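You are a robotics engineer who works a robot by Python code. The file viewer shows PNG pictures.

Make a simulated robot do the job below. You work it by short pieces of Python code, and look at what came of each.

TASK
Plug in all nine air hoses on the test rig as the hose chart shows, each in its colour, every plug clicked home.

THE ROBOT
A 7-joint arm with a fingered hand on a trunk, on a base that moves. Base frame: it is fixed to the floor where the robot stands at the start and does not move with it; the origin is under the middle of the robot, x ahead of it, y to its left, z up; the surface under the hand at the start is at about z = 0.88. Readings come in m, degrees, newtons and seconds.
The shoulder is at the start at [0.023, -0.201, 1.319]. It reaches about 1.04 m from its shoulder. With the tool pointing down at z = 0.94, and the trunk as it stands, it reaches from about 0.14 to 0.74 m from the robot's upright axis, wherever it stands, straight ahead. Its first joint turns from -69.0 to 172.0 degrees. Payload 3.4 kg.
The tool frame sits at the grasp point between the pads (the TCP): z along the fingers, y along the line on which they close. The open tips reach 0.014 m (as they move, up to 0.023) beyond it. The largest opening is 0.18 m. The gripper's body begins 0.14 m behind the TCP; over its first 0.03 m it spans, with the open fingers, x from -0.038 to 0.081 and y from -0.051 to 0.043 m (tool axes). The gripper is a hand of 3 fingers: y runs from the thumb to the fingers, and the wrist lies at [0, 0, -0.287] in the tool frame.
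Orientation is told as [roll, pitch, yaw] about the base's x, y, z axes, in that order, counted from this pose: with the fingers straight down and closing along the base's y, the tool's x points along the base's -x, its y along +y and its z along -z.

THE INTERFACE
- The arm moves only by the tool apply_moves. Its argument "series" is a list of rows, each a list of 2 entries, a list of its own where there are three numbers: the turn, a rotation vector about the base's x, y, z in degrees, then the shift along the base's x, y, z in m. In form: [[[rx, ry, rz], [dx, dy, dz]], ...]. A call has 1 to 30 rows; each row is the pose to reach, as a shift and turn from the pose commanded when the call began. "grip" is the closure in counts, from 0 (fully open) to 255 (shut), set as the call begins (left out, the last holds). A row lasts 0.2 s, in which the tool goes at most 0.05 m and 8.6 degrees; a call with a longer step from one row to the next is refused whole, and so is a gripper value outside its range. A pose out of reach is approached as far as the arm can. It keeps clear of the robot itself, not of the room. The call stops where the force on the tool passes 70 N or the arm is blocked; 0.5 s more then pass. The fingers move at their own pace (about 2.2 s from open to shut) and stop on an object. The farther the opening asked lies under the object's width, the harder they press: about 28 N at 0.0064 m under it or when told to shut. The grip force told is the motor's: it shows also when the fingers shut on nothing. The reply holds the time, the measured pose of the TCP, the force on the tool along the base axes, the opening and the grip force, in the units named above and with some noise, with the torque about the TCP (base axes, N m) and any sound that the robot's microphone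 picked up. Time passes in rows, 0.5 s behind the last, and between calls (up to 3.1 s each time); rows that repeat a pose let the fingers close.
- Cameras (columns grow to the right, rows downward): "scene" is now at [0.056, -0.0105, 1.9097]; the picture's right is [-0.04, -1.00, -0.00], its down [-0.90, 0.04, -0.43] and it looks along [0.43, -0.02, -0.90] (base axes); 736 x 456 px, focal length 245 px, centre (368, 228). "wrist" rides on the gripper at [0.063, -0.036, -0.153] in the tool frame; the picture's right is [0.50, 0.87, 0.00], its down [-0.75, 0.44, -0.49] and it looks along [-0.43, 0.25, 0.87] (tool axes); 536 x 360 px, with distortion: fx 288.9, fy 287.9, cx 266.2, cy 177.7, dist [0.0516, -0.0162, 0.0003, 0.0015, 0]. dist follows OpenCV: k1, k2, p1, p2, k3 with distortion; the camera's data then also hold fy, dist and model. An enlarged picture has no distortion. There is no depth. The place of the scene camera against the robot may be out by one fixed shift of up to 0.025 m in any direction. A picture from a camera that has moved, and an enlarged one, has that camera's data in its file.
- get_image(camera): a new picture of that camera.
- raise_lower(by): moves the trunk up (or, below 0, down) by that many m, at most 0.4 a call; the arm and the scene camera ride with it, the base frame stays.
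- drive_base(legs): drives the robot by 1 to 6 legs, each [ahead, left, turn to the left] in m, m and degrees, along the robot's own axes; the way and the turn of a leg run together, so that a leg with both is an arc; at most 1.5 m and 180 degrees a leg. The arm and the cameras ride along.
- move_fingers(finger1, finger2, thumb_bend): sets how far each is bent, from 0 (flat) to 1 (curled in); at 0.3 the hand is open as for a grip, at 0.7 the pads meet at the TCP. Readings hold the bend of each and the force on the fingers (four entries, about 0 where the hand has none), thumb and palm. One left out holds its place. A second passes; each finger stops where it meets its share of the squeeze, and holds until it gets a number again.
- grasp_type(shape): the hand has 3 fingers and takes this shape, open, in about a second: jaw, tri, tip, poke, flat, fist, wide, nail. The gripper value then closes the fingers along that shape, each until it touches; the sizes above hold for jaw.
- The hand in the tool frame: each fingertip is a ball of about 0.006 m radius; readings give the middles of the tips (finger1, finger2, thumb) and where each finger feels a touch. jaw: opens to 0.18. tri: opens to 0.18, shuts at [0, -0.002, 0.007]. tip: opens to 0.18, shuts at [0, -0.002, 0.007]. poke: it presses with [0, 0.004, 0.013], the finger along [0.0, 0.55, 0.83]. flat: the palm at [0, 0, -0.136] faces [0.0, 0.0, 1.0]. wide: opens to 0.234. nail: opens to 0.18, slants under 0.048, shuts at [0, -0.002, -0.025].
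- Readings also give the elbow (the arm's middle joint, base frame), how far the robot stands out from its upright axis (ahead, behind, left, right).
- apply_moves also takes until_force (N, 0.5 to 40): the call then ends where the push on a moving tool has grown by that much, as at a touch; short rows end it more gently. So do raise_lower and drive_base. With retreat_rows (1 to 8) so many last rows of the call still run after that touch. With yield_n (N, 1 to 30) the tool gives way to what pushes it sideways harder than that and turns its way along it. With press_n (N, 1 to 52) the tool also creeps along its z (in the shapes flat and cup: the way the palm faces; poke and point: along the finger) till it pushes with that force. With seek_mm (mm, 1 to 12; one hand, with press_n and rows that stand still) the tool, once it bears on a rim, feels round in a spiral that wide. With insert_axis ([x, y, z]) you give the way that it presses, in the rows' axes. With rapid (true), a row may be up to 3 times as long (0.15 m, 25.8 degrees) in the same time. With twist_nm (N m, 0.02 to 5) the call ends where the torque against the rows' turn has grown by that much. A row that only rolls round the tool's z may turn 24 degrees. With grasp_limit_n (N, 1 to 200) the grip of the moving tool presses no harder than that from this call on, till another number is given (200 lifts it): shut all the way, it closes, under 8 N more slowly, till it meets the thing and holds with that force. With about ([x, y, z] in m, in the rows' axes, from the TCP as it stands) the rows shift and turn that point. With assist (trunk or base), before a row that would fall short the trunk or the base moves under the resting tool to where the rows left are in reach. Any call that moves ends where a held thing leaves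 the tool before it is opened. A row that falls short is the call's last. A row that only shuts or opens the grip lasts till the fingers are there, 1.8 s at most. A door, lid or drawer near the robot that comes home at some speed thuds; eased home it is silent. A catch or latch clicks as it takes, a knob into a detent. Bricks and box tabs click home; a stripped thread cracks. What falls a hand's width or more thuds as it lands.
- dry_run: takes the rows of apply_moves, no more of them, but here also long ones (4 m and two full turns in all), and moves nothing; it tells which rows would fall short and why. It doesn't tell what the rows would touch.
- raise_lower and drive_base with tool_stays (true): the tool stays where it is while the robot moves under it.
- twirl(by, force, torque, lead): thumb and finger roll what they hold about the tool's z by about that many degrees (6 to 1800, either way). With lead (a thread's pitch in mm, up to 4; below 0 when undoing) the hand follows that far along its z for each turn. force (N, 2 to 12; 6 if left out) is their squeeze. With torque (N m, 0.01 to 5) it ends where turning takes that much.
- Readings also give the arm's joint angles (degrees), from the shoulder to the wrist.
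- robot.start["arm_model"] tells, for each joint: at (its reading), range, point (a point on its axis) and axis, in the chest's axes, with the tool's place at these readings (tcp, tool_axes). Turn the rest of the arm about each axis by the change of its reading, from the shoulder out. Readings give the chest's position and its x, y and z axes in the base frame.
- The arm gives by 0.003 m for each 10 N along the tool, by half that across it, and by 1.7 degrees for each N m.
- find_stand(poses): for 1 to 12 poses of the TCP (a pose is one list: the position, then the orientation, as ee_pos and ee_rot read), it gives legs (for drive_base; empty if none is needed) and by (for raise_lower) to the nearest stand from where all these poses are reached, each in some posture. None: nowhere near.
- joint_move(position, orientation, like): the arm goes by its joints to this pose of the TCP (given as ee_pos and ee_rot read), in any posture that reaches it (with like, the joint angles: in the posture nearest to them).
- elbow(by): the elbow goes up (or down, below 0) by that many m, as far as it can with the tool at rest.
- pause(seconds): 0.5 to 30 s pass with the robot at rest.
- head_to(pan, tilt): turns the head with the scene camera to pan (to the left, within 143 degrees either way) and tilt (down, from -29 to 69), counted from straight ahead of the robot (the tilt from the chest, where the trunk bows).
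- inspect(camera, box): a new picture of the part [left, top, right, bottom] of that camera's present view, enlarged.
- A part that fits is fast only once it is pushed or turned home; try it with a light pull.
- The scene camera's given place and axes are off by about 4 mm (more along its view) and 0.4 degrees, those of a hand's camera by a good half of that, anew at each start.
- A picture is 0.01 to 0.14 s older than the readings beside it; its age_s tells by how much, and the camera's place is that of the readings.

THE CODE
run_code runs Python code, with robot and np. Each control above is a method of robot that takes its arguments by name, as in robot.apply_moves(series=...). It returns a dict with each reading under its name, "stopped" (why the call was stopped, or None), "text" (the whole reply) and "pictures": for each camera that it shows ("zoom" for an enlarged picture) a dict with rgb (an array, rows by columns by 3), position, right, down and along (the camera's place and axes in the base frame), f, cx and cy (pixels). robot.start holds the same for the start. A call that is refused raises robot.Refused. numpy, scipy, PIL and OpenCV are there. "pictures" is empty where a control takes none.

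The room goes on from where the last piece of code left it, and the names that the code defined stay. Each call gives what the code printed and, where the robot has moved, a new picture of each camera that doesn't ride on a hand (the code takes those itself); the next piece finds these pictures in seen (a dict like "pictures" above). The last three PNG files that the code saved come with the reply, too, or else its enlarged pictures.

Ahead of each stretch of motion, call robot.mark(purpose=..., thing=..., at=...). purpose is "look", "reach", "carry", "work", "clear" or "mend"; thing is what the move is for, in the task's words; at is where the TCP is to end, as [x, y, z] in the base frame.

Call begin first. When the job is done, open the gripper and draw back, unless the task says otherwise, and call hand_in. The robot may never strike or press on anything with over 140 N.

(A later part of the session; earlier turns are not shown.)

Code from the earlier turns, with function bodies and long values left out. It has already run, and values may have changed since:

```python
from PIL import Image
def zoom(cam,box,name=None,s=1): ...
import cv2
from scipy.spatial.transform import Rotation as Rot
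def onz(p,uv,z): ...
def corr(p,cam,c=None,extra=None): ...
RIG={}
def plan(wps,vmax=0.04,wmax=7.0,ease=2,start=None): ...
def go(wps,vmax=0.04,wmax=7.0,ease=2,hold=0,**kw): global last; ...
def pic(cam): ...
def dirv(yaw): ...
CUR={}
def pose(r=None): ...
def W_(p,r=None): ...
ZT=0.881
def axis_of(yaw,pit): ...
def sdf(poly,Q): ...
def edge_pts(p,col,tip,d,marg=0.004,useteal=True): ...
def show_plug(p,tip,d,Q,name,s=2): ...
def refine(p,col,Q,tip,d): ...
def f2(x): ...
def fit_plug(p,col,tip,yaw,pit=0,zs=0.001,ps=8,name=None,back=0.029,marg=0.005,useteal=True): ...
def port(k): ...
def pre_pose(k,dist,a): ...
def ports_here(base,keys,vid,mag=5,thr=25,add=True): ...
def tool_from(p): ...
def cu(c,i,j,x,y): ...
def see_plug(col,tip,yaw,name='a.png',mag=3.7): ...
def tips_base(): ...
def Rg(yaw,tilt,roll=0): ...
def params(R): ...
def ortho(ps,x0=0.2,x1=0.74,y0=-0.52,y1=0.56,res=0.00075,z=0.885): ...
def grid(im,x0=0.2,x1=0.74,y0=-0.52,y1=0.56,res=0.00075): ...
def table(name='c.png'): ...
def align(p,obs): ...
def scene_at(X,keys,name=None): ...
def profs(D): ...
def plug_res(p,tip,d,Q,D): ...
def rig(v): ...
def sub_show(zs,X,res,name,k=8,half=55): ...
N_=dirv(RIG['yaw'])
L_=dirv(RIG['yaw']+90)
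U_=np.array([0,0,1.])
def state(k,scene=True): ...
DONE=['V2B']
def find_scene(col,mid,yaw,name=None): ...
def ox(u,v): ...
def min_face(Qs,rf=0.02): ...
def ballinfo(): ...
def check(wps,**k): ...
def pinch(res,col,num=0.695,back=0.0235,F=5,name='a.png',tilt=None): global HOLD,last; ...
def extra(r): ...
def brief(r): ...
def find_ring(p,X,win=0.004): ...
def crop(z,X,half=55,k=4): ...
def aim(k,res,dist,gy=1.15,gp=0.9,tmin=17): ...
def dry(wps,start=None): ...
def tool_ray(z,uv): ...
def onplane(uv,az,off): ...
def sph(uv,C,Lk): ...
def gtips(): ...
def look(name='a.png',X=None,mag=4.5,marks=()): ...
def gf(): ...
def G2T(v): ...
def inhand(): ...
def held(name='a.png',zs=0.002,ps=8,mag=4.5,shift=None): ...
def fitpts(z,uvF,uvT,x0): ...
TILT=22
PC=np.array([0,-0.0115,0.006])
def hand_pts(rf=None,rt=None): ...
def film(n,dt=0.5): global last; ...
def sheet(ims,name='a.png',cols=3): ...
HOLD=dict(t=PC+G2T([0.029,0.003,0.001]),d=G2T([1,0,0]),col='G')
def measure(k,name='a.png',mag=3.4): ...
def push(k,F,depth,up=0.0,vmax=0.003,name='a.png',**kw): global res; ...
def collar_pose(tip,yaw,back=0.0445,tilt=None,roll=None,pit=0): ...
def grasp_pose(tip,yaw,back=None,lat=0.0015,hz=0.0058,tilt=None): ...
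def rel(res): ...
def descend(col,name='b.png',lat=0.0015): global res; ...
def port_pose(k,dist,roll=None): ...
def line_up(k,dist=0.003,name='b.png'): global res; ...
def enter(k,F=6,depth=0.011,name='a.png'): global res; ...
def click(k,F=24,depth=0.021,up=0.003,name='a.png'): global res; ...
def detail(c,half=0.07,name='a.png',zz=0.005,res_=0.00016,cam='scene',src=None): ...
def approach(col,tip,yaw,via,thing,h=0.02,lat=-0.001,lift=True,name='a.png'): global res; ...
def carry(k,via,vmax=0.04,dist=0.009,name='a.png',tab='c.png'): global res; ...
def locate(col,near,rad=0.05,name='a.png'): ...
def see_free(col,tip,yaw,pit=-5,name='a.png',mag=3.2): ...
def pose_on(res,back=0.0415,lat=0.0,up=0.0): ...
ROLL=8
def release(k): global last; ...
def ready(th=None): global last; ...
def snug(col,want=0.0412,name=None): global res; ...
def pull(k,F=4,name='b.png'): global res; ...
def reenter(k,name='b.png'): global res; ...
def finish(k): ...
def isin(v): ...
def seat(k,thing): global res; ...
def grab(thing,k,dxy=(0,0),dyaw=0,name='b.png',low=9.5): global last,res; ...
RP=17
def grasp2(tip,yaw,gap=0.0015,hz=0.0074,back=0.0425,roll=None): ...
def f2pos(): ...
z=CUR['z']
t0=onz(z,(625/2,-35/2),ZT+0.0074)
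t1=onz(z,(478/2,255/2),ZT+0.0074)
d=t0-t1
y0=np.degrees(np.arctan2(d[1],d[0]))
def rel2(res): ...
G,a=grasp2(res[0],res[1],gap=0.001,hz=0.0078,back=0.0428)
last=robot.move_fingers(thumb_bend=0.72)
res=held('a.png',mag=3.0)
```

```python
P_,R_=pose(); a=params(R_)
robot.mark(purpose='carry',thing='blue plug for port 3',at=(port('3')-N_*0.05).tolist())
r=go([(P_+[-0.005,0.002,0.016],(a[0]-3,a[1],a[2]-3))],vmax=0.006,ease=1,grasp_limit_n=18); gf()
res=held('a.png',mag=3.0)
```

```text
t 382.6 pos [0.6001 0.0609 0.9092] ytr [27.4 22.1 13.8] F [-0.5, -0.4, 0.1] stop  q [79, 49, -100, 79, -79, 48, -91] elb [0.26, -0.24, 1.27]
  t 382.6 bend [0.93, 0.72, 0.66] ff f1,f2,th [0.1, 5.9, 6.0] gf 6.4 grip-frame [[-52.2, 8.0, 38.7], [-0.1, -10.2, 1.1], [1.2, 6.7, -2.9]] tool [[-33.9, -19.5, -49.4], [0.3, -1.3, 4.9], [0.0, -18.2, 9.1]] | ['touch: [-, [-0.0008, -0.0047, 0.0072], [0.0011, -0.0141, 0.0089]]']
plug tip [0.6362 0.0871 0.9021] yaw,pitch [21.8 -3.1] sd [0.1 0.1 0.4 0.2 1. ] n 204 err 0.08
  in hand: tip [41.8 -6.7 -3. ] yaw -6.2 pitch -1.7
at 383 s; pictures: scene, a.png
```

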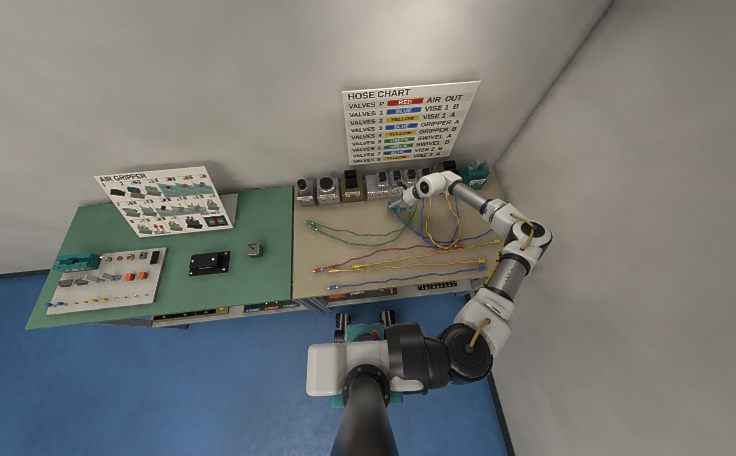

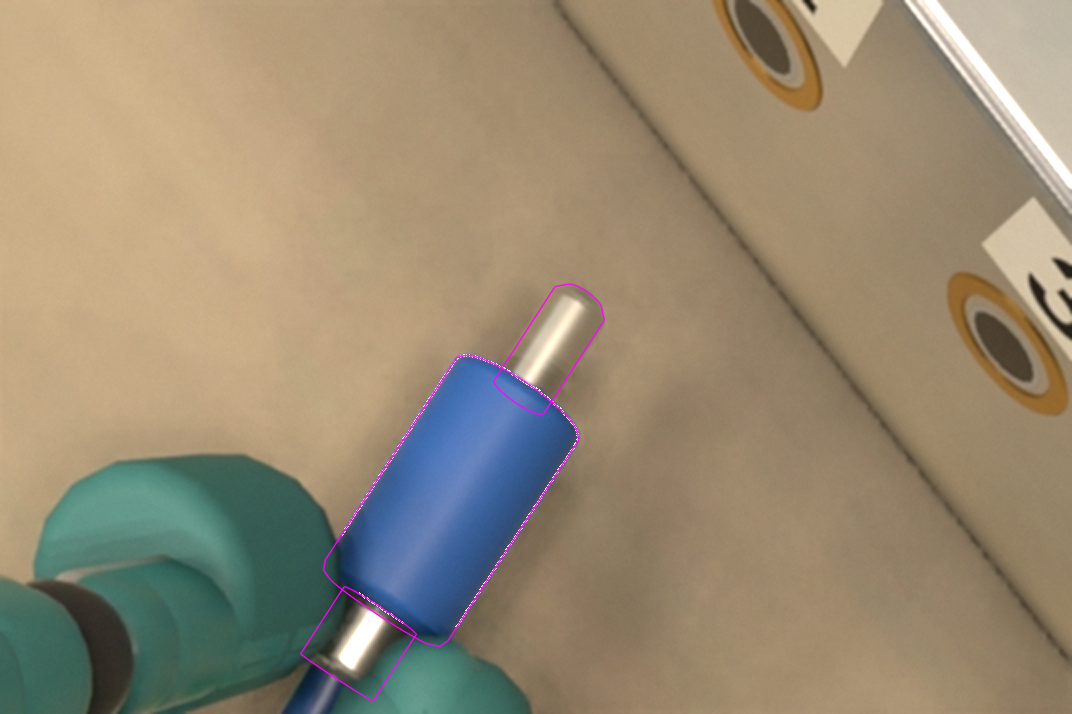

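```python
CUR['shift']=np.zeros(3); Pp,ap=port_pose('3',0.009); print(Pp,ap)
wps=[(Pp-N_*0.008+L_*0.004-U_*0.004,(ap[0]+5,ap[1],ap[2]+1)),(Pp,ap)]
if check(wps,vmax=0.012,wmax=5):
    r=go(wps,vmax=0.012,wmax=5,hold=1); gf(); res=measure('3','a.png',mag=2.8)
```

```text
[0.60879984 0.0458792  0.93199021] (np.float64(9.83042486856696), 24.637700284585467, 8)
6 rows; face room 28 mm; every row is in reach
t 384.3 pos [0.6099 0.0465 0.9321] ytr [ 9.8 24.5  8.1] F [-0.2, -0.9, -0.1] stop  q [87, 49, -105, 89, -100, 48, -54] elb [0.26, -0.24, 1.31]
  t 384.3 bend [0.93, 0.72, 0.66] ff f1,f2,th [0.0, 5.9, 6.1] gf 6.3 grip-frame [[-52.2, 8.0, 38.7], [-0.4, -9.1, 1.3], [1.2, 6.7, -2.9]] tool [[-33.9, -19.5, -49.4], [0.1, -2.4, 4.6], [0.0, -18.2, 9.1]] | ['touch: [-, [0.0006, -0.0039, 0.0071], [0.0004, -0.0137, 0.009]]']
  rings ['3', '4'] camera shift [0.7 0.4 0.1] res [-0.2 -0.   0.3  0. ]
plug tip [0.6534 0.0616 0.9282] yaw,pitch [5.5 2.8] sd [0.1 0.1 0.6 0.2 1.1] n 191 err 0.1
  in hand: tip [42.2 -5.  -1.3] yaw -3.8 pitch 0.9
  => to port (fwd,left,up) [ 7.1 -2.5 -2. ] yaw err 2.0 pitch 2.8
at 384 s; pictures: scene, a.png
```

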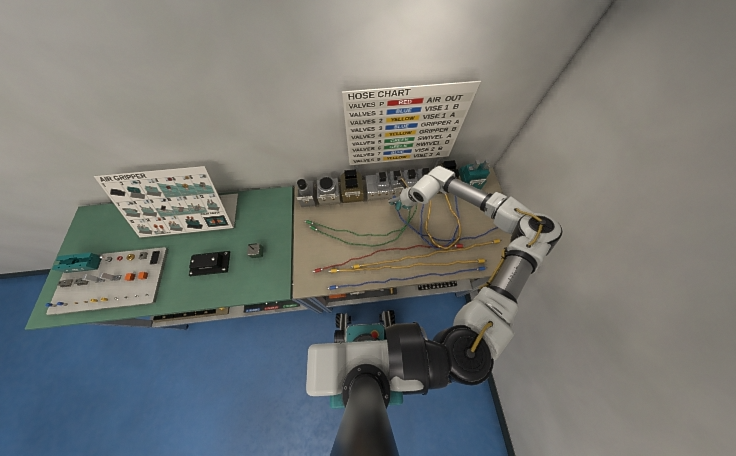

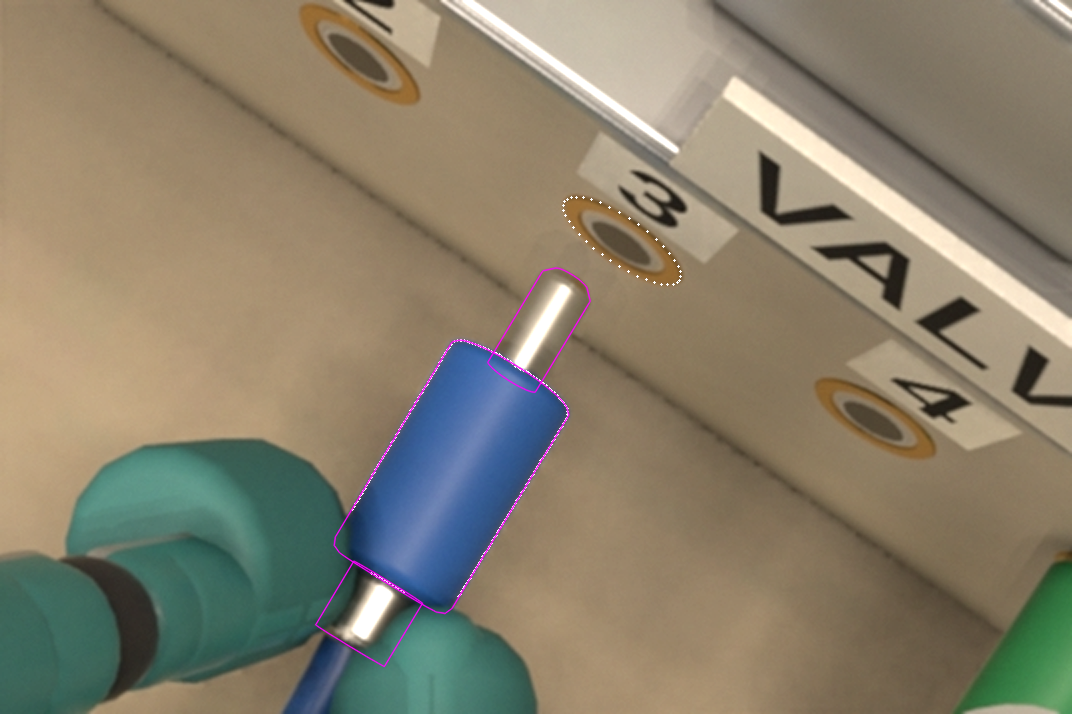

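```python
def click(k,F=24,depth=0.021,up=0.003,name='a.png'):
    global res,last
    P_,R_=pose(); a=tuple(params(R_)); c=P_+L_*0.04*np.radians(res[1]-RIG['yaw'])+U_*0.04*np.radians(res[2])
    rows,_=plan([(c+N_*0.003,a),(c+N_*depth+U_*up,a)],vmax=0.003,ease=0)
    rows=[[[0,0,0],(np.array(rows[0][1])*f).round(5).tolist()] for f in (0.15,0.35,0.6)]+rows      # the pinch firms up in these first rows
    last=r=robot.apply_moves(series=rows,until_force=F,grasp_limit_n=200); brief(last); extra(last); gf(); snap='snap' in r['text'] or 'click' in r['text']
    P_,R_=pose(); HOLD['t']=R_.T@(port(k)+N_*(0.012 if snap else 0.007)-P_); HOLD['d']=R_.T@N_; res=measure(k,name,mag=2.8); return snap
k='3'
robot.mark(purpose='work',thing='blue plug into port 3',at=(port_pose(k,-0.012)[0]).tolist())
v=line_up(k,0.0025,name=None)
if abs(v[1])>0.0026 or abs(v[2])>0.0026 or abs(res[1]-RIG['yaw'])>5 or abs(res[2])>5: print('NOT LINED UP')
else:
    v=enter(k,name='b.png'); print(isin(v))
```

```text
t 385.3 pos [0.6141 0.0467 0.9336] ytr [ 7.6 21.7  8.1] F [0.0, 0.6, -0.2] stop  q [87, 48, -104, 86, -97, 50, -54] elb [0.27, -0.24, 1.31]
  rings ['2', '3', '4'] camera shift [0.8 0.3 0.1] res [-0.1  0.1 -0.  -0.1  0.2 -0. ]
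plug tip [0.658  0.0607 0.9285] yaw,pitch [4.3 1.6] sd [0.1 0.1 0.6 0.2 1.2] n 190 err 0.11
  in hand: tip [42.3 -4.5 -0.4] yaw -3.1 pitch 2.3
  => to port (fwd,left,up) [ 2.5 -1.2 -2.3] yaw err 0.7 pitch 1.6
t 387.4 pos [0.6238 0.0465 0.9307] ytr [ 7.7 21.6  8.3] F [-2.8, 2.0, 0.3] stop stopped in row 6: the force on the tool changed by as much a q [86, 47, -104, 84, -96, 50, -57] elb [0.27, -0.23, 1.31]
  t 387.4 bend [0.93, 0.72, 0.67] ff f1,f2,th [0.0, 1.8, 4.9] gf 3.1 grip-frame [[-52.2, 8.0, 38.7], [-1.1, -14.2, 2.4], [0.1, 2.9, -2.6]] tool [[-33.9, -19.5, -49.4], [-0.1, 2.7, 3.4], [-0.9, -14.4, 8.4]] | ['touch: [-, [-0.0024, -0.0013, 0.005], [0.0016, -0.0117, 0.0073]]']
  rings ['2', '4'] camera shift [-0.2  0.2 -0. ] res [-0.   0.1 -0.  -0.1]
plug tip [0.6663 0.0602 0.9272] yaw,pitch [9.4 3. ] sd [0.1 0.1 0.5 0.2 1. ] n 219 err 0.11
  in hand: tip [41.9 -4.3  1.3] yaw 2.1 pitch 3.1
  => to port (fwd,left,up) [-5.7 -0.3 -1. ] yaw err 5.8 pitch 3.0
True
at 387 s; pictures: scene, b.png
```

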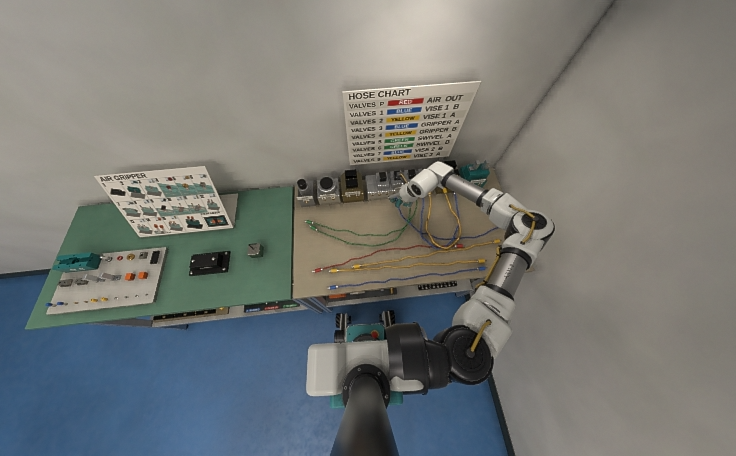

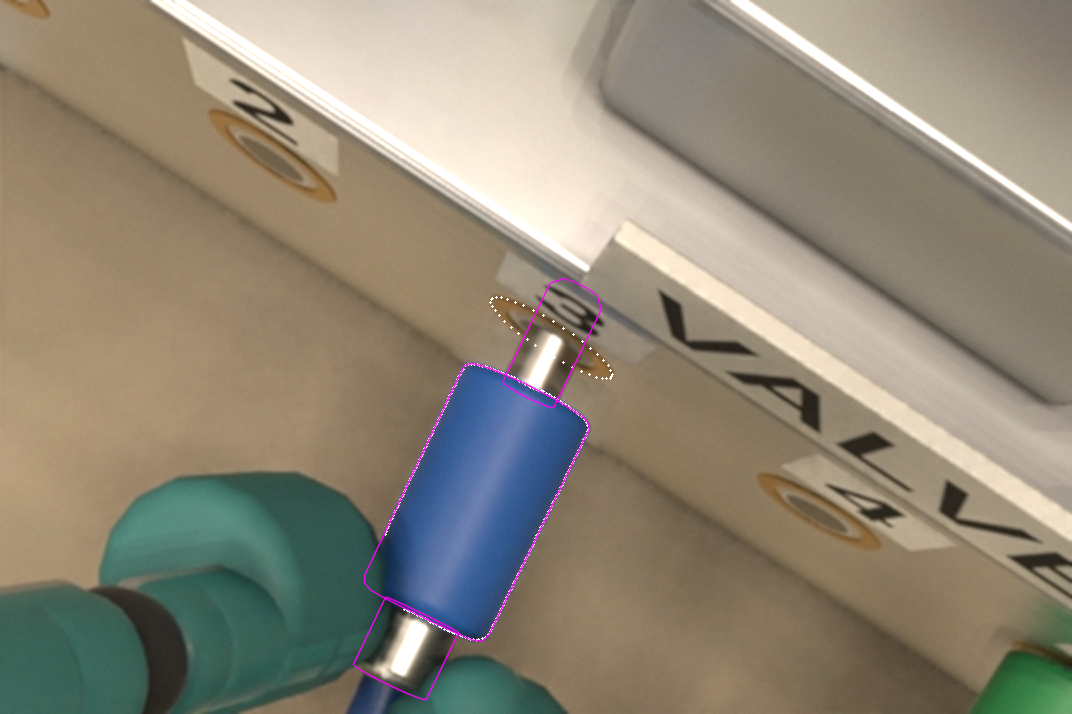

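```python
P_,R_=pose(); a=tuple(params(R_)); c=P_+L_*0.03*np.radians(res[1]-RIG['yaw'])+U_*0.025*np.radians(res[2])+N_*0.001
r=go([(c,a)],vmax=0.001,ease=0,grasp_limit_n=200); gf(); res=measure(k,'a.png',mag=2.8)
```

```text
t 388.5 pos [0.6236 0.049  0.9317] ytr [ 7.6 21.7  8.1] F [-1.9, -0.1, -0.8] stop  q [87, 47, -104, 84, -96, 50, -56] elb [0.27, -0.23, 1.31]
  t 388.5 bend [0.93, 0.72, 0.66] ff f1,f2,th [0.0, 4.4, 5.6] gf 4.8 grip-frame [[-52.2, 8.0, 38.7], [-3.9, -11.8, 2.1], [0.4, 4.9, -2.1]] tool [[-33.9, -19.5, -49.4], [-2.8, 0.3, 2.6], [-0.4, -16.4, 8.1]] | ['touch: [-, [-0.0033, -0.0037, 0.0074], [0.0012, -0.0125, 0.0087]]']
  rings ['2', '4'] camera shift [ 0.3 -0.9  0.2] res [-0.2 -0.2  0.3  0.2]
plug tip [0.6664 0.0599 0.9264] yaw,pitch [4.2 0.5] sd [0.1 0.1 0.5 0.2 0.8] n 208 err 0.15
  in hand: tip [41.4 -6.2 -0.6] yaw -3.3 pitch 1.3
  => to port (fwd,left,up) [-5.8  0.  -0.2] yaw err 0.6 pitch 0.5
at 388 s; pictures: scene, a.png
```

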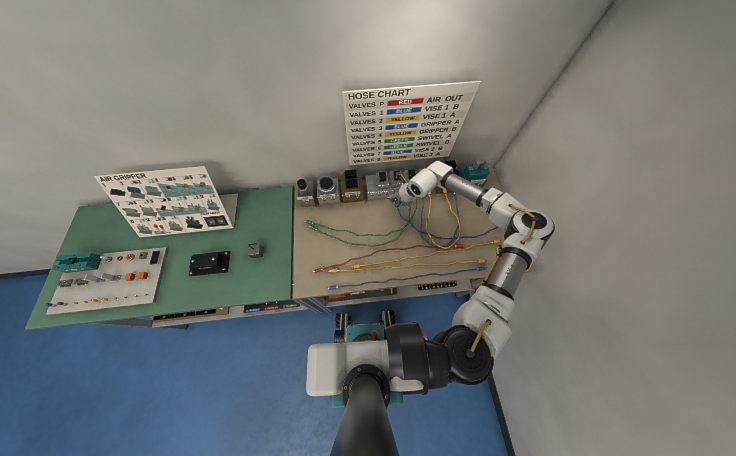

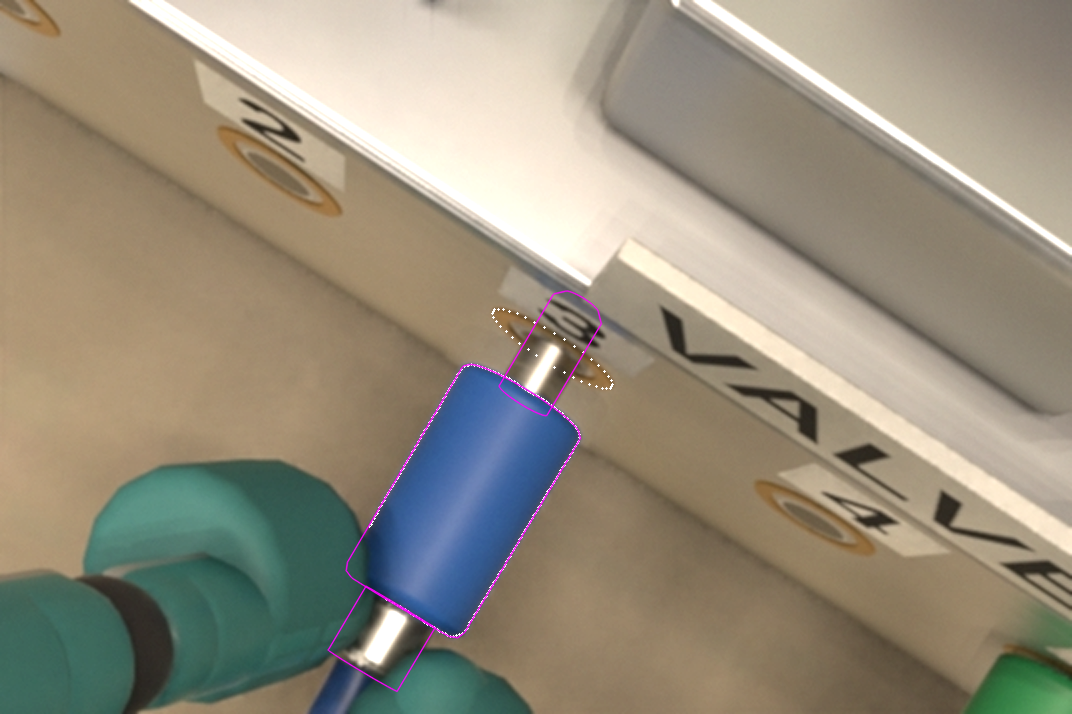

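```python
last=robot.move_fingers(thumb_bend=0.725); gf(); print(last['force']); res=measure(k,'a.png',mag=2.8)
```

```text
t 389.9 bend [0.93, 0.71, 0.69] ff f1,f2,th [0.0, 8.7, 12.2] gf 10.1 grip-frame [[-52.2, 8.0, 38.7], [-2.0, -16.5, 2.2], [0.4, -0.3, -1.7]] tool [[-33.9, -19.5, -49.4], [-1.0, 5.0, 3.2], [-0.3, -11.2, 7.7]] | ['touch: [-, [-0.0021, 0.0008, 0.0095], [0.0006, -0.0082, 0.0091]]']
[-2.1, 1.1, -1.2]
  rings ['2', '4'] camera shift [-0.3  0.4  0. ] res [ 0.  -0.1 -0.1  0.1]
plug tip [0.6663 0.0601 0.9269] yaw,pitch [8.1 0.5] sd [0.1 0.1 0.6 0.2 1.2] n 196 err 0.16
  in hand: tip [41.8 -8.2 -1.3] yaw 0.4 pitch 0.8
  => to port (fwd,left,up) [-5.7 -0.1 -0.7] yaw err 4.6 pitch 0.5
at 390 s; pictures: scene, a.png
```

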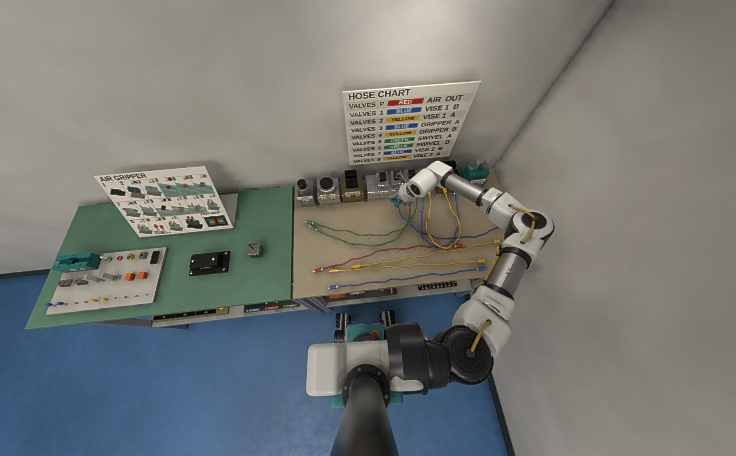

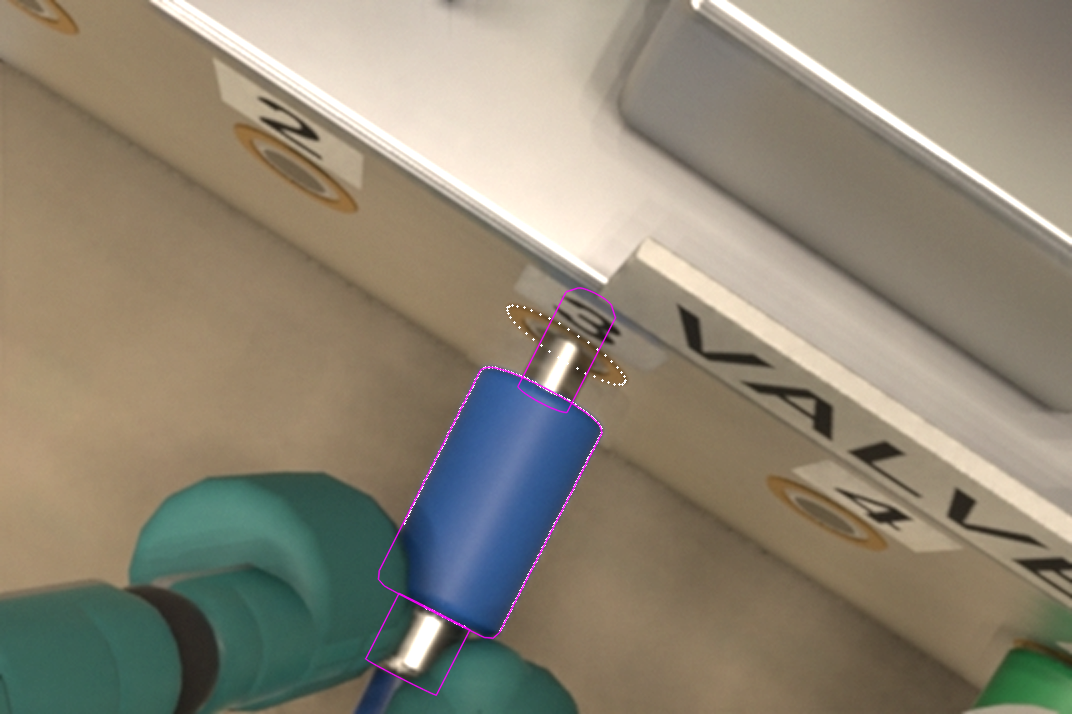

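```python
def click(k,F=24,depth=0.021,up=0.003,name='a.png'):
    global res
    P_,R_=pose(); a=tuple(params(R_)); c=P_+L_*0.04*np.radians(res[1]-RIG['yaw'])+U_*0.04*np.radians(res[2])
    r=go([(c+N_*0.003,a),(c+N_*depth+U_*up,a)],vmax=0.003,ease=0,until_force=F); gf(); snap='snap' in r['text'] or 'click' in r['text']
    P_,R_=pose(); HOLD['t']=R_.T@(port(k)+N_*(0.012 if snap else 0.007)-P_); HOLD['d']=R_.T@N_; res=measure(k,name,mag=2.8); return snap
print(finish('3'),DONE)
```

```text
t 392.4 pos [0.6294 0.0542 0.9331] ytr [ 8.  20.8  8.2] F [-9.2, 0.1, 2.8] stop stopped in row 9: the force on the tool changed by as much a q [86, 45, -103, 81, -95, 52, -58] elb [0.28, -0.22, 1.3]
  >> heard: snap
  t 392.4 bend [0.93, 0.71, 0.69] ff f1,f2,th [0.0, 8.5, 12.9] gf 10.7 grip-frame [[-52.2, 8.0, 38.7], [-1.4, -17.0, 1.3], [0.4, -0.3, -1.7]] tool [[-33.9, -19.5, -49.4], [-0.8, 5.5, 4.3], [-0.3, -11.2, 7.7]] | ['touch: [-, [-0.0011, 0.0028, 0.008], [0.0023, -0.0081, 0.0087]]']
  rings ['2', '4'] camera shift [1.3 0.  0.3] res [-0.4 -0.3  0.5  0.3]
plug tip [0.6724 0.0602 0.9255] yaw,pitch [ 3.1 -0. ] sd [0.1 0.1 0.6 0.2 1.2] n 171 err 0.1
  in hand: tip [ 40.1 -12.6  -1.4] yaw -4.9 pitch 1.9
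  => to port (fwd,left,up) [-11.8   0.1   0.7] yaw err -0.4 pitch -0.0
t 393.6 pos [0.6275 0.051  0.9328] ytr [ 7.5 22.   8.3] F [6.4, -0.2, 0.5] stop  q [86, 46, -103, 84, -97, 51, -55] elb [0.28, -0.23, 1.31]
  >> mean force: [4.56, 1.25, 0.16]
  t 393.6 bend [0.93, 0.71, 0.69] ff f1,f2,th [0.1, 11.0, 9.5] gf 10.3 grip-frame [[-52.2, 8.0, 38.7], [-0.7, -15.7, 1.0], [0.4, -0.3, -1.7]] tool [[-33.9, -19.5, -49.4], [-0.3, 4.2, 4.8], [-0.3, -11.2, 7.7]] | ['touch: [-, [-0.0013, -0.0005, 0.0095], [0.0006, -0.0093, 0.0091]]']
  rings ['2', '4'] camera shift [1.  0.7 0.2] res [-0.2 -0.2  0.2  0.1]
plug tip [0.6722 0.0604 0.9262] yaw,pitch [4.7 0.2] sd [0.1 0.1 0.6 0.2 1.2] n 188 err 0.15
  in hand: tip [42.2 -9.7 -1.6] yaw -2.8 pitch 0.6
  => to port (fwd,left,up) [-11.6  -0.   -0. ] yaw err 1.1 pitch 0.2
depth after pull 11.6 mm force [6.4, -0.2, 0.5]
True ['V2B', '6', 'V2A', '8', '7', '5', '3']
at 394 s; pictures: scene, b.png, a.png
```

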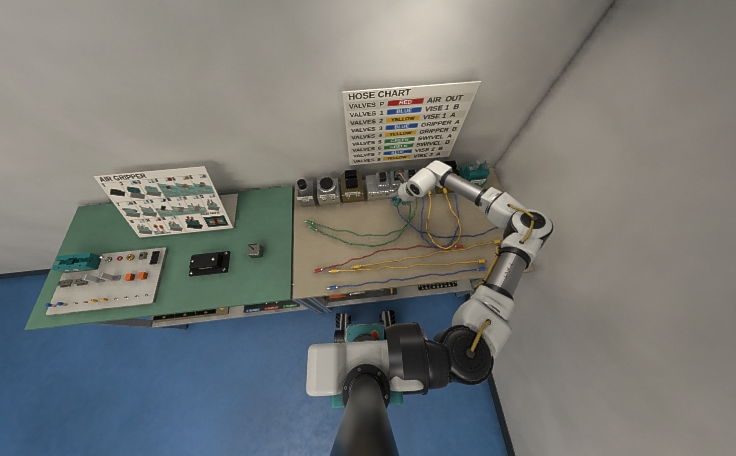

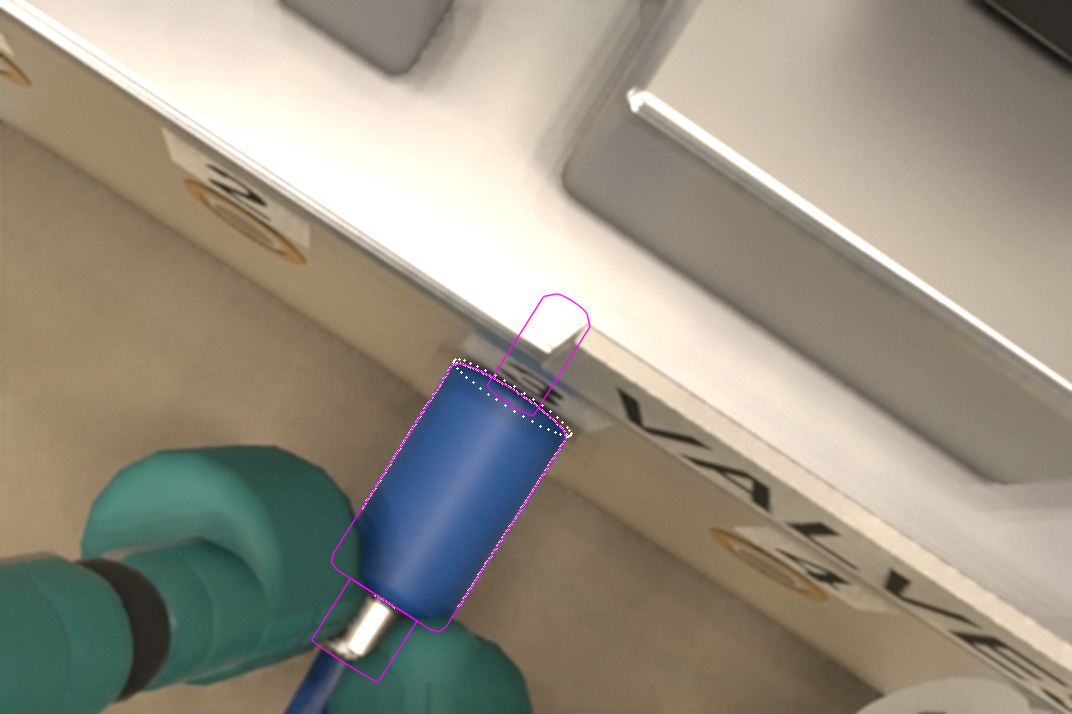

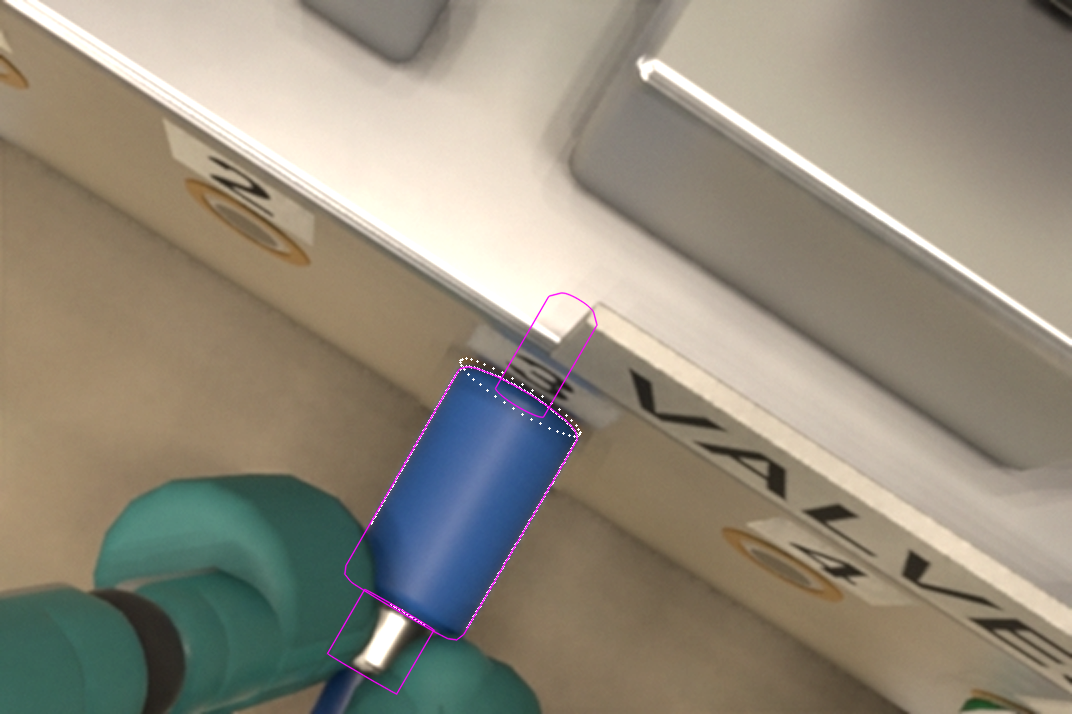

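```python
im=table('c.png')
z=zoom('scene',[440,190,562,266]); Image.fromarray(cv2.resize(z['rgb'],None,fx=1.5,fy=1.5,interpolation=cv2.INTER_CUBIC)).save('a.png')
print(last['stands out'],last['elbow'])
```

```text
[0.687, 0.273, 0.25, 0.541] [0.2758, -0.2281, 1.3065]
at 394 s; pictures: c.png, a.png
```

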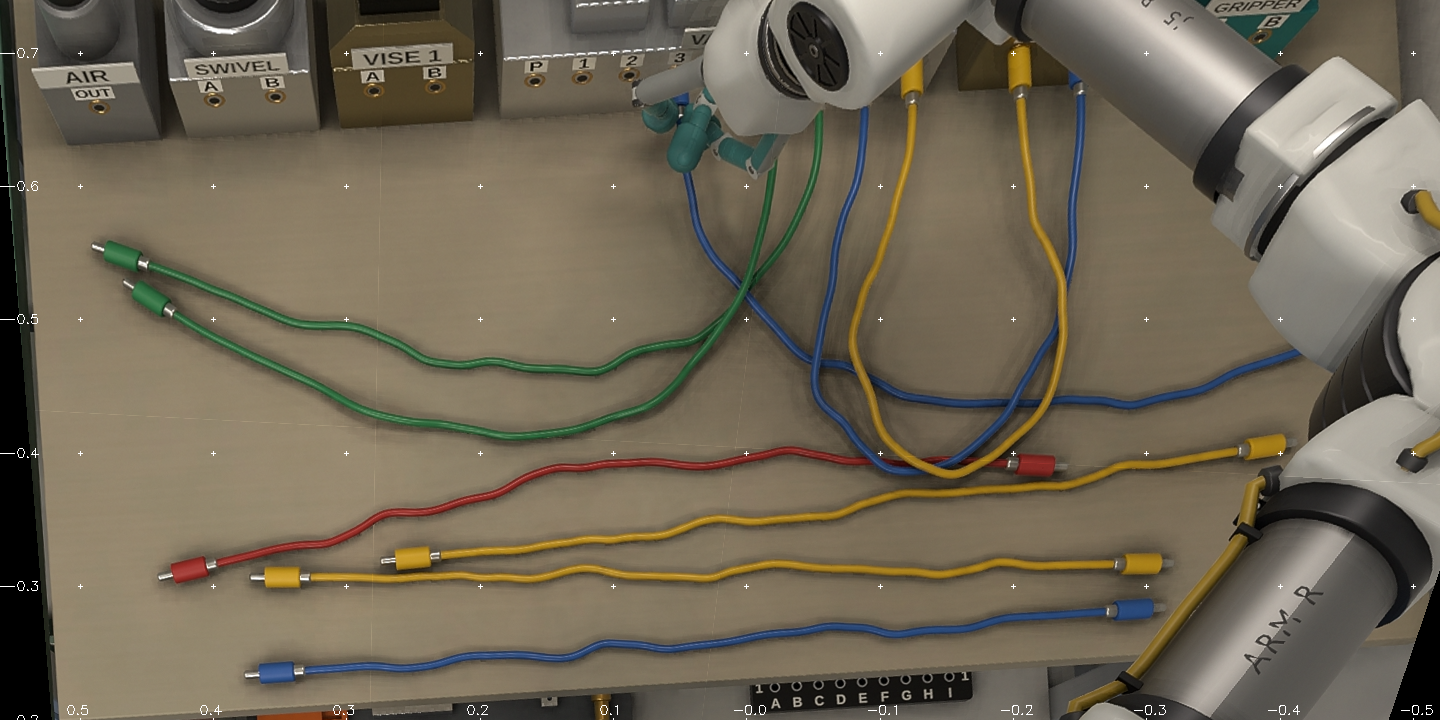

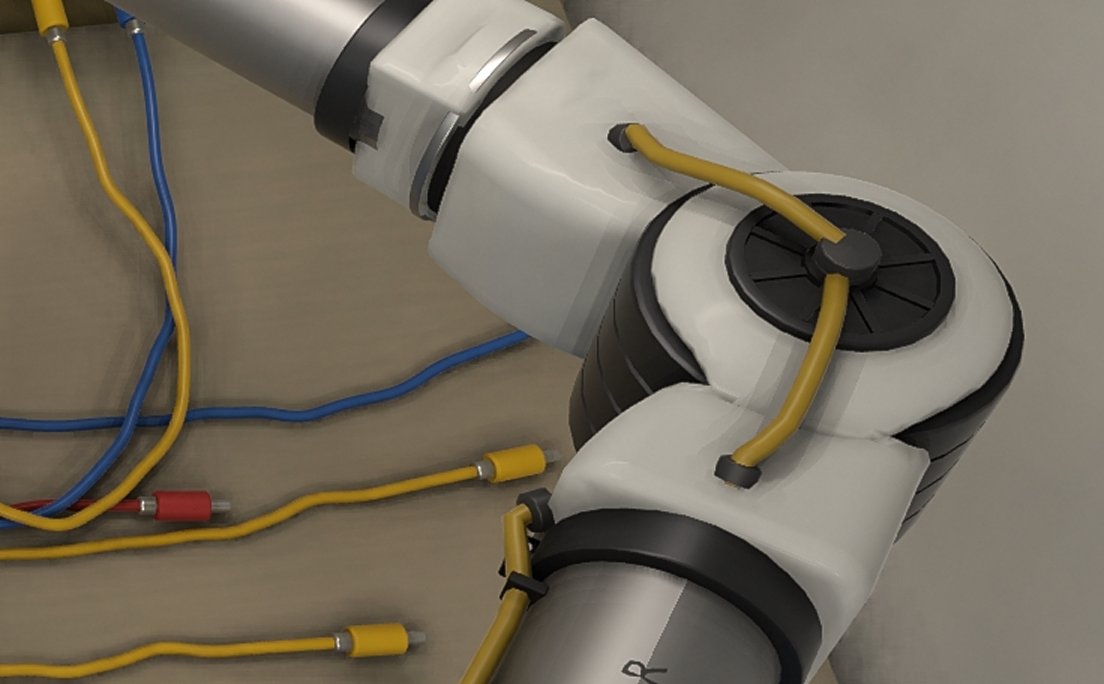

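```python
def transit(via,thing,at,lift=True,vmax=0.045):
    P_,R_=pose(); a0=tuple(params(R_))
    wps=([(P_-N_*0.006+U_*0.022,a0)] if lift else [])+[(np.array(p[:3],float),(p[3],TILT,p[4] if len(p)>4 else ROLL)) for p in via]
    if not check(wps,vmax=vmax): return False
    robot.mark(purpose='reach',thing=thing,at=list(map(float,at)))
    r=go(wps,vmax=vmax,hold=1,grasp_limit_n=8); gf(); print('  stands out',last['stands out']); return not r['stopped']
P_,R_=pose(); a0=tuple(params(R_))
via=[(0.585,0.01,0.985,0,8),(0.52,-0.22,0.985,-42,12),(0.478,-0.385,0.945,-72,RP)]
ok=check([(P_-N_*0.006+U_*0.022,a0)]+[(np.array(p[:3],float),(p[3],TILT,p[4])) for p in via],vmax=0.045)
G,a=grasp2((0.495,-0.47,0.888),-72); print(robot.find_stand(poses=[list(G)+list(Rot.from_matrix(Rg(*a)@np.diag([-1,1,-1])).as_euler('xyz',degrees=True))])['text'][:300])
if ok:
    release('3')
    transit(via,'blue plug for GRIPPER A',(0.48,-0.42,0.893))
    w=pic('wrist'); Image.fromarray(cv2.resize(w['rgb'],None,fx=2,fy=2,interpolation=cv2.INTER_CUBIC)).save('a.png')
```

```text
15 rows; face room 15 mm; every row is in reach
legs: []
by: 0.0
  t 395.2 bend [0.93, 0.72, 0.61] ff f1,f2,th [0.0, 1.1, 0.0] gf 0.3 grip-frame [[-52.2, 8.0, 38.7], [0.9, -13.7, 3.9], [0.5, 15.5, -2.0]] tool [[-33.9, -19.5, -49.4], [2.3, 2.2, 2.7], [-0.3, -27.0, 8.0]] | ['touch: [-, [0.0016, -0.0011, 0.0104], -]']
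15 rows; face room 18 mm; every row is in reach
t 398.8 pos [ 0.4774 -0.386   0.9433] ytr [-71.7  21.9  16.7] F [-0.1, -0.8, 0.6] stop  q [86, 87, -102, 91, -112, 54, -1] elb [0.04, -0.36, 1.33]
  t 398.8 bend [0.93, 0.72, 0.62] ff f1,f2,th [0.0, 0.1, 0.0] gf 0.0 grip-frame [[-52.2, 8.0, 38.7], [0.2, -11.2, 2.2], [1.5, 12.2, -1.3]] tool [[-33.9, -19.5, -49.4], [1.0, -0.3, 4.0], [0.9, -23.7, 7.8]] | []
  stands out [0.557, 0.273, 0.25, 0.669]
at 399 s; pictures: scene, a.png
```

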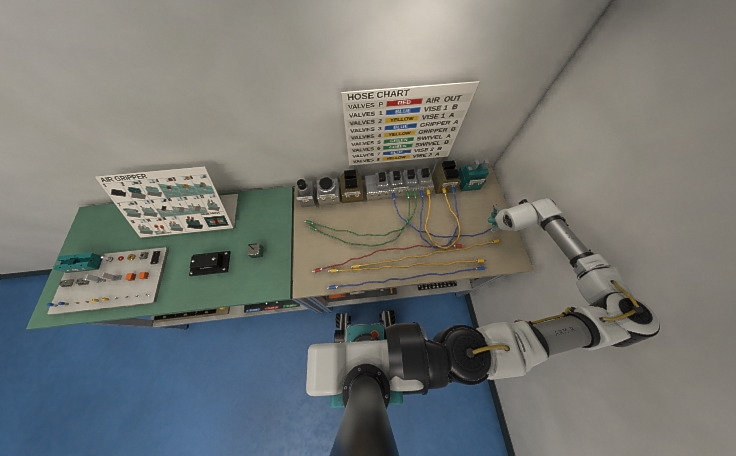

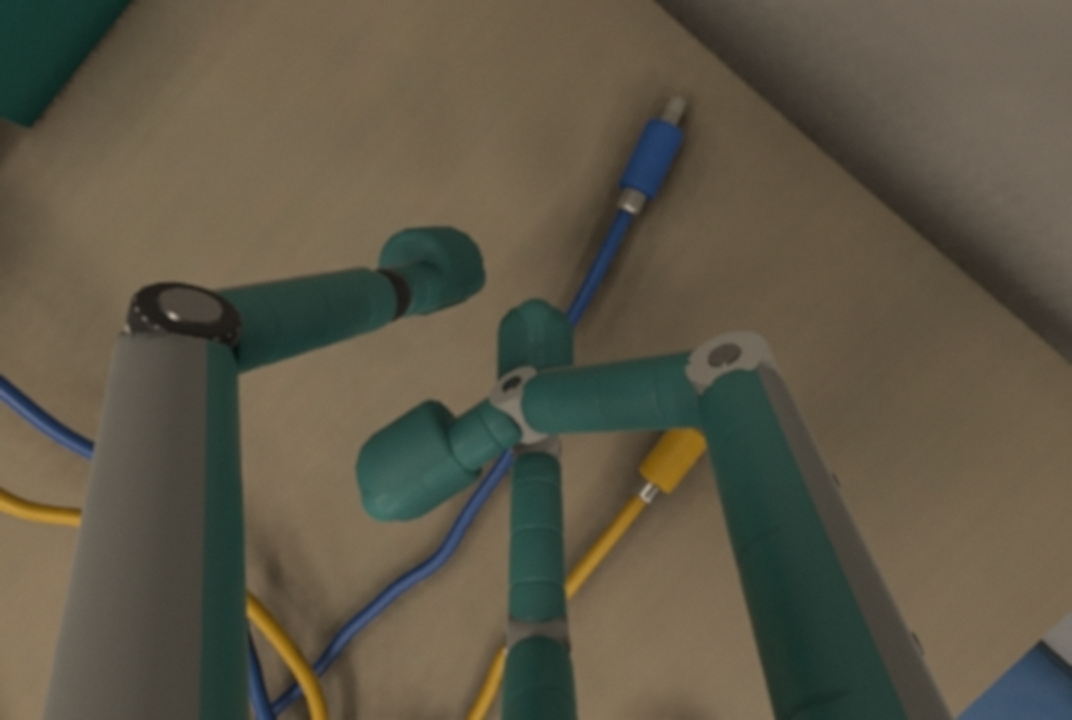

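```python
w0=W_(w); t0=onz(w0,(679/2,97/2),ZT+0.0074); t1=onz(w0,(627/2,210/2),ZT+0.0074); d=t0-t1; y0=np.degrees(np.arctan2(d[1],d[0])); print(t0,y0)
res=see_plug('B',t0,y0,name='a.png',mag=3.7); rel2(res)
sc=corr(pic('scene'),'scene')
for uv in [(490,375),(500,425),(506,452)]: print('floor edge',onz(sc,uv,0.0).round(3))
for uv in [(655/2,0),(1071/2,362/2)]: print('table edge',onz(w0,uv,ZT).round(3))
print(last['text'])
z=zoom('scene',[440,340,562,416]); Image.fromarray(z['rgb']).save('b.png')
```

```text
[ 0.50359931 -0.4811538   0.8884    ] -68.57515185919696
plug tip [ 0.5032 -0.4807  0.8883] yaw,pitch [-69.1  -1. ] sd [0.1 0.1 0.3 0.2 0.4] n 278 err 0.09
  vs finger2: tip ahead 96.3, axis left -10.4 (10.3 = touch), collar above -50.7; f2 height 58.4
floor edge [-0.219 -0.592  0.   ]
floor edge [-0.489 -0.583  0.   ]
floor edge [-0.62  -0.583  0.   ]
table edge [ 0.538 -0.502  0.881]
table edge [ 0.333 -0.514  0.881]
t: 398.8
ee_pos: [0.4774, -0.386, 0.9433]
ee_rot: [-17.9, 20.9, 101.7]
force: [-0.1, -0.8, 0.6]
ft_torque: [-0.03, 0.01, 0.01]
width: 0.0519
grasp_force: 0.0
shape: fingers
bend: [0.93, 0.72, 0.62]
finger forces: [0.0, 0.1, 0.0, 0.0, 0.0, 0.1]
fingertips: [[-0.0339, -0.0195, -0.0494], [0.001, -0.0003, 0.004], [0.0009, -0.0237, 0.0078]]
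joint angles: [86.3, 86.8, -102.2, 91.2, -112.5, 54.4, -0.9]
elbow: [0.0378, -0.3562, 1.3264]
joints allow a turn about the tool's z of: [170.0, -170.0]
trunk travel left (down, up): [-0.441, 0.101]
robot x, y, heading: [-0.035, 0.2268, -0.1]
stands out: [0.557, 0.273, 0.25, 0.669]
chest position: [-0.0298, 0.2189, 1.3364]
chest axes: [[1.0, -0.0015, -0.0071], [0.0015, 1.0, 0.0065], [0.0071, -0.0066, 1.0]]
head pan, tilt: [-2.5, 64.5]
at 399 s; pictures: a.png, b.png
```

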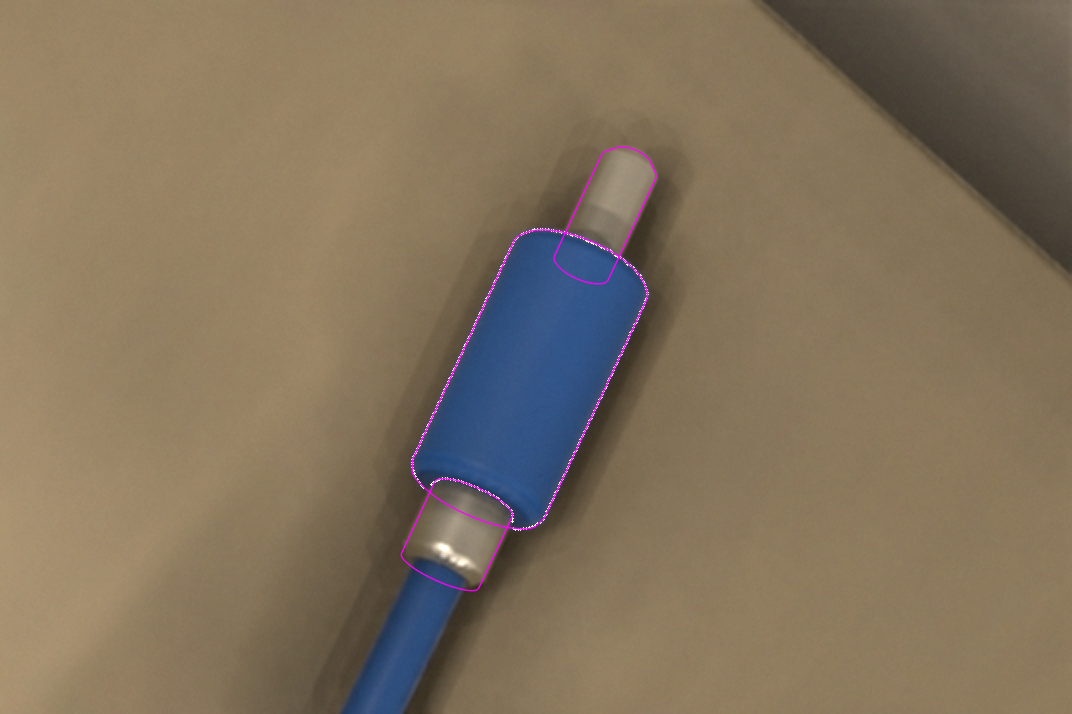

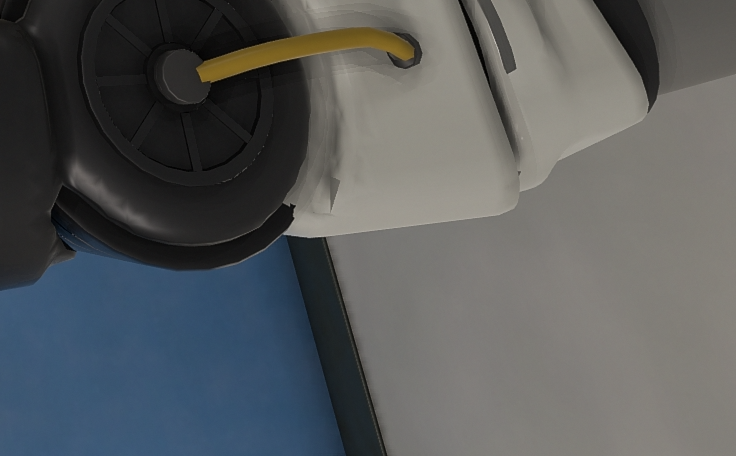

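```python
def hover(col,via=(),h=0.012,name='a.png',vmax=0.025,thing=None,lift=False):
    "come to just over and behind the collar and measure the plug from there"
    global res
    P_,R_=pose(); a0=tuple(params(R_)); tip,yaw=res[0],res[1]
    G,a=grasp2(tip,yaw,gap=0.003,hz=0.0078+h,back=0.047)
    wps=([(P_-N_*0.006+U_*0.022,a0)] if lift else [])+[(np.array(p[:3],float),(p[3],TILT,p[4] if len(p)>4 else ROLL)) for p in via]
    if via: wps+=[(G+[0,0,0.022]-0.004*dirv(yaw),a)]
    wps+=[(G,a)]
    if not check(wps,vmax=vmax): return False
    if thing: robot.mark(purpose='reach',thing=thing,at=grasp2(tip,yaw)[0].tolist())
    r=go(wps,vmax=vmax,hold=1,grasp_limit_n=8); gf(); HOLD['col']=col
    if r['stopped']: return False
    res=see_plug(col,tip,yaw,name=name,mag=2.8); rel2(res); return True
def slide_in(col,name='b.png',hz=0.0077,gap=0.0003,back=0.0416):
    global res
    G1,a=grasp2(res[0],res[1],gap=gap+0.002,hz=hz+0.003,back=back+0.0035); G,a=grasp2(res[0],res[1],gap=gap,hz=hz,back=back)
    r=go([(G1,a),(G,a)],vmax=0.004,wmax=4,ease=0,hold=1,until_force=4); gf()
    res=see_plug(col,res[0],res[1],name=name,mag=3.0); rel(res); rel2(res)
    v=res[0]-f2pos(); P_,R_=pose()
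    return 0.0405<v@dirv(res[1])<0.0435 and 0.008<v@dirv(res[1]+90)<0.0135 and -0.0016<v[2]+0.0003<0.0006 and abs((res[1]-params(R_)[0]+180)%360-180)<7
if hover('B'): print(slide_in('B'))
```

```text
5 rows; face room 171 mm; every row is in reach
t 400.4 pos [ 0.4737 -0.4407  0.904 ] ytr [-69.7  21.8  16.9] F [0.0, -0.1, -0.9] stop  q [81, 86, -104, 80, -105, 44, -13] elb [0.04, -0.35, 1.32]
  t 400.4 bend [0.93, 0.72, 0.62] ff f1,f2,th [0.0, 0.0, 0.0] gf 0.1 grip-frame [[-52.2, 8.0, 38.7], [0.2, -11.2, 2.2], [1.5, 12.2, -1.3]] tool [[-33.9, -19.5, -49.4], [1.0, -0.3, 4.0], [0.9, -23.7, 7.8]] | []
plug tip [ 0.5028 -0.4803  0.8887] yaw,pitch [-69.1  -0.5] sd [0.1 0.1 0.4 0.2 0.6] n 307 err 0.12
  vs finger2: tip ahead 46.0, axis left 12.3 (10.3 = touch), collar above -11.1; f2 height 19.1
t 401.6 pos [ 0.4781 -0.4445  0.8945] ytr [-68.9  22.5  17.2] F [-0.7, -0.2, 0.6] stop  q [80, 85, -105, 79, -105, 41, -13] elb [0.05, -0.35, 1.32]
  t 401.6 bend [0.93, 0.72, 0.62] ff f1,f2,th [0.0, 0.2, 0.0] gf 0.2 grip-frame [[-52.2, 8.0, 38.7], [0.2, -11.2, 2.2], [1.5, 12.2, -1.3]] tool [[-33.9, -19.5, -49.4], [1.0, -0.3, 4.0], [0.9, -23.7, 7.8]] | []
plug tip [ 0.5042 -0.4805  0.8893] yaw,pitch [-69.1  -0.4] sd [0.1 0.1 0.3 0.2 0.5] n 244 err 0.21
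  in hand: tip [40.7 -2.1 -3.1] yaw -0.3 pitch -0.8
  vs finger2: tip ahead 41.5, axis left 10.8 (10.3 = touch), collar above -1.0; f2 height 9.6
True
at 402 s; pictures: scene, a.png, b.png
```

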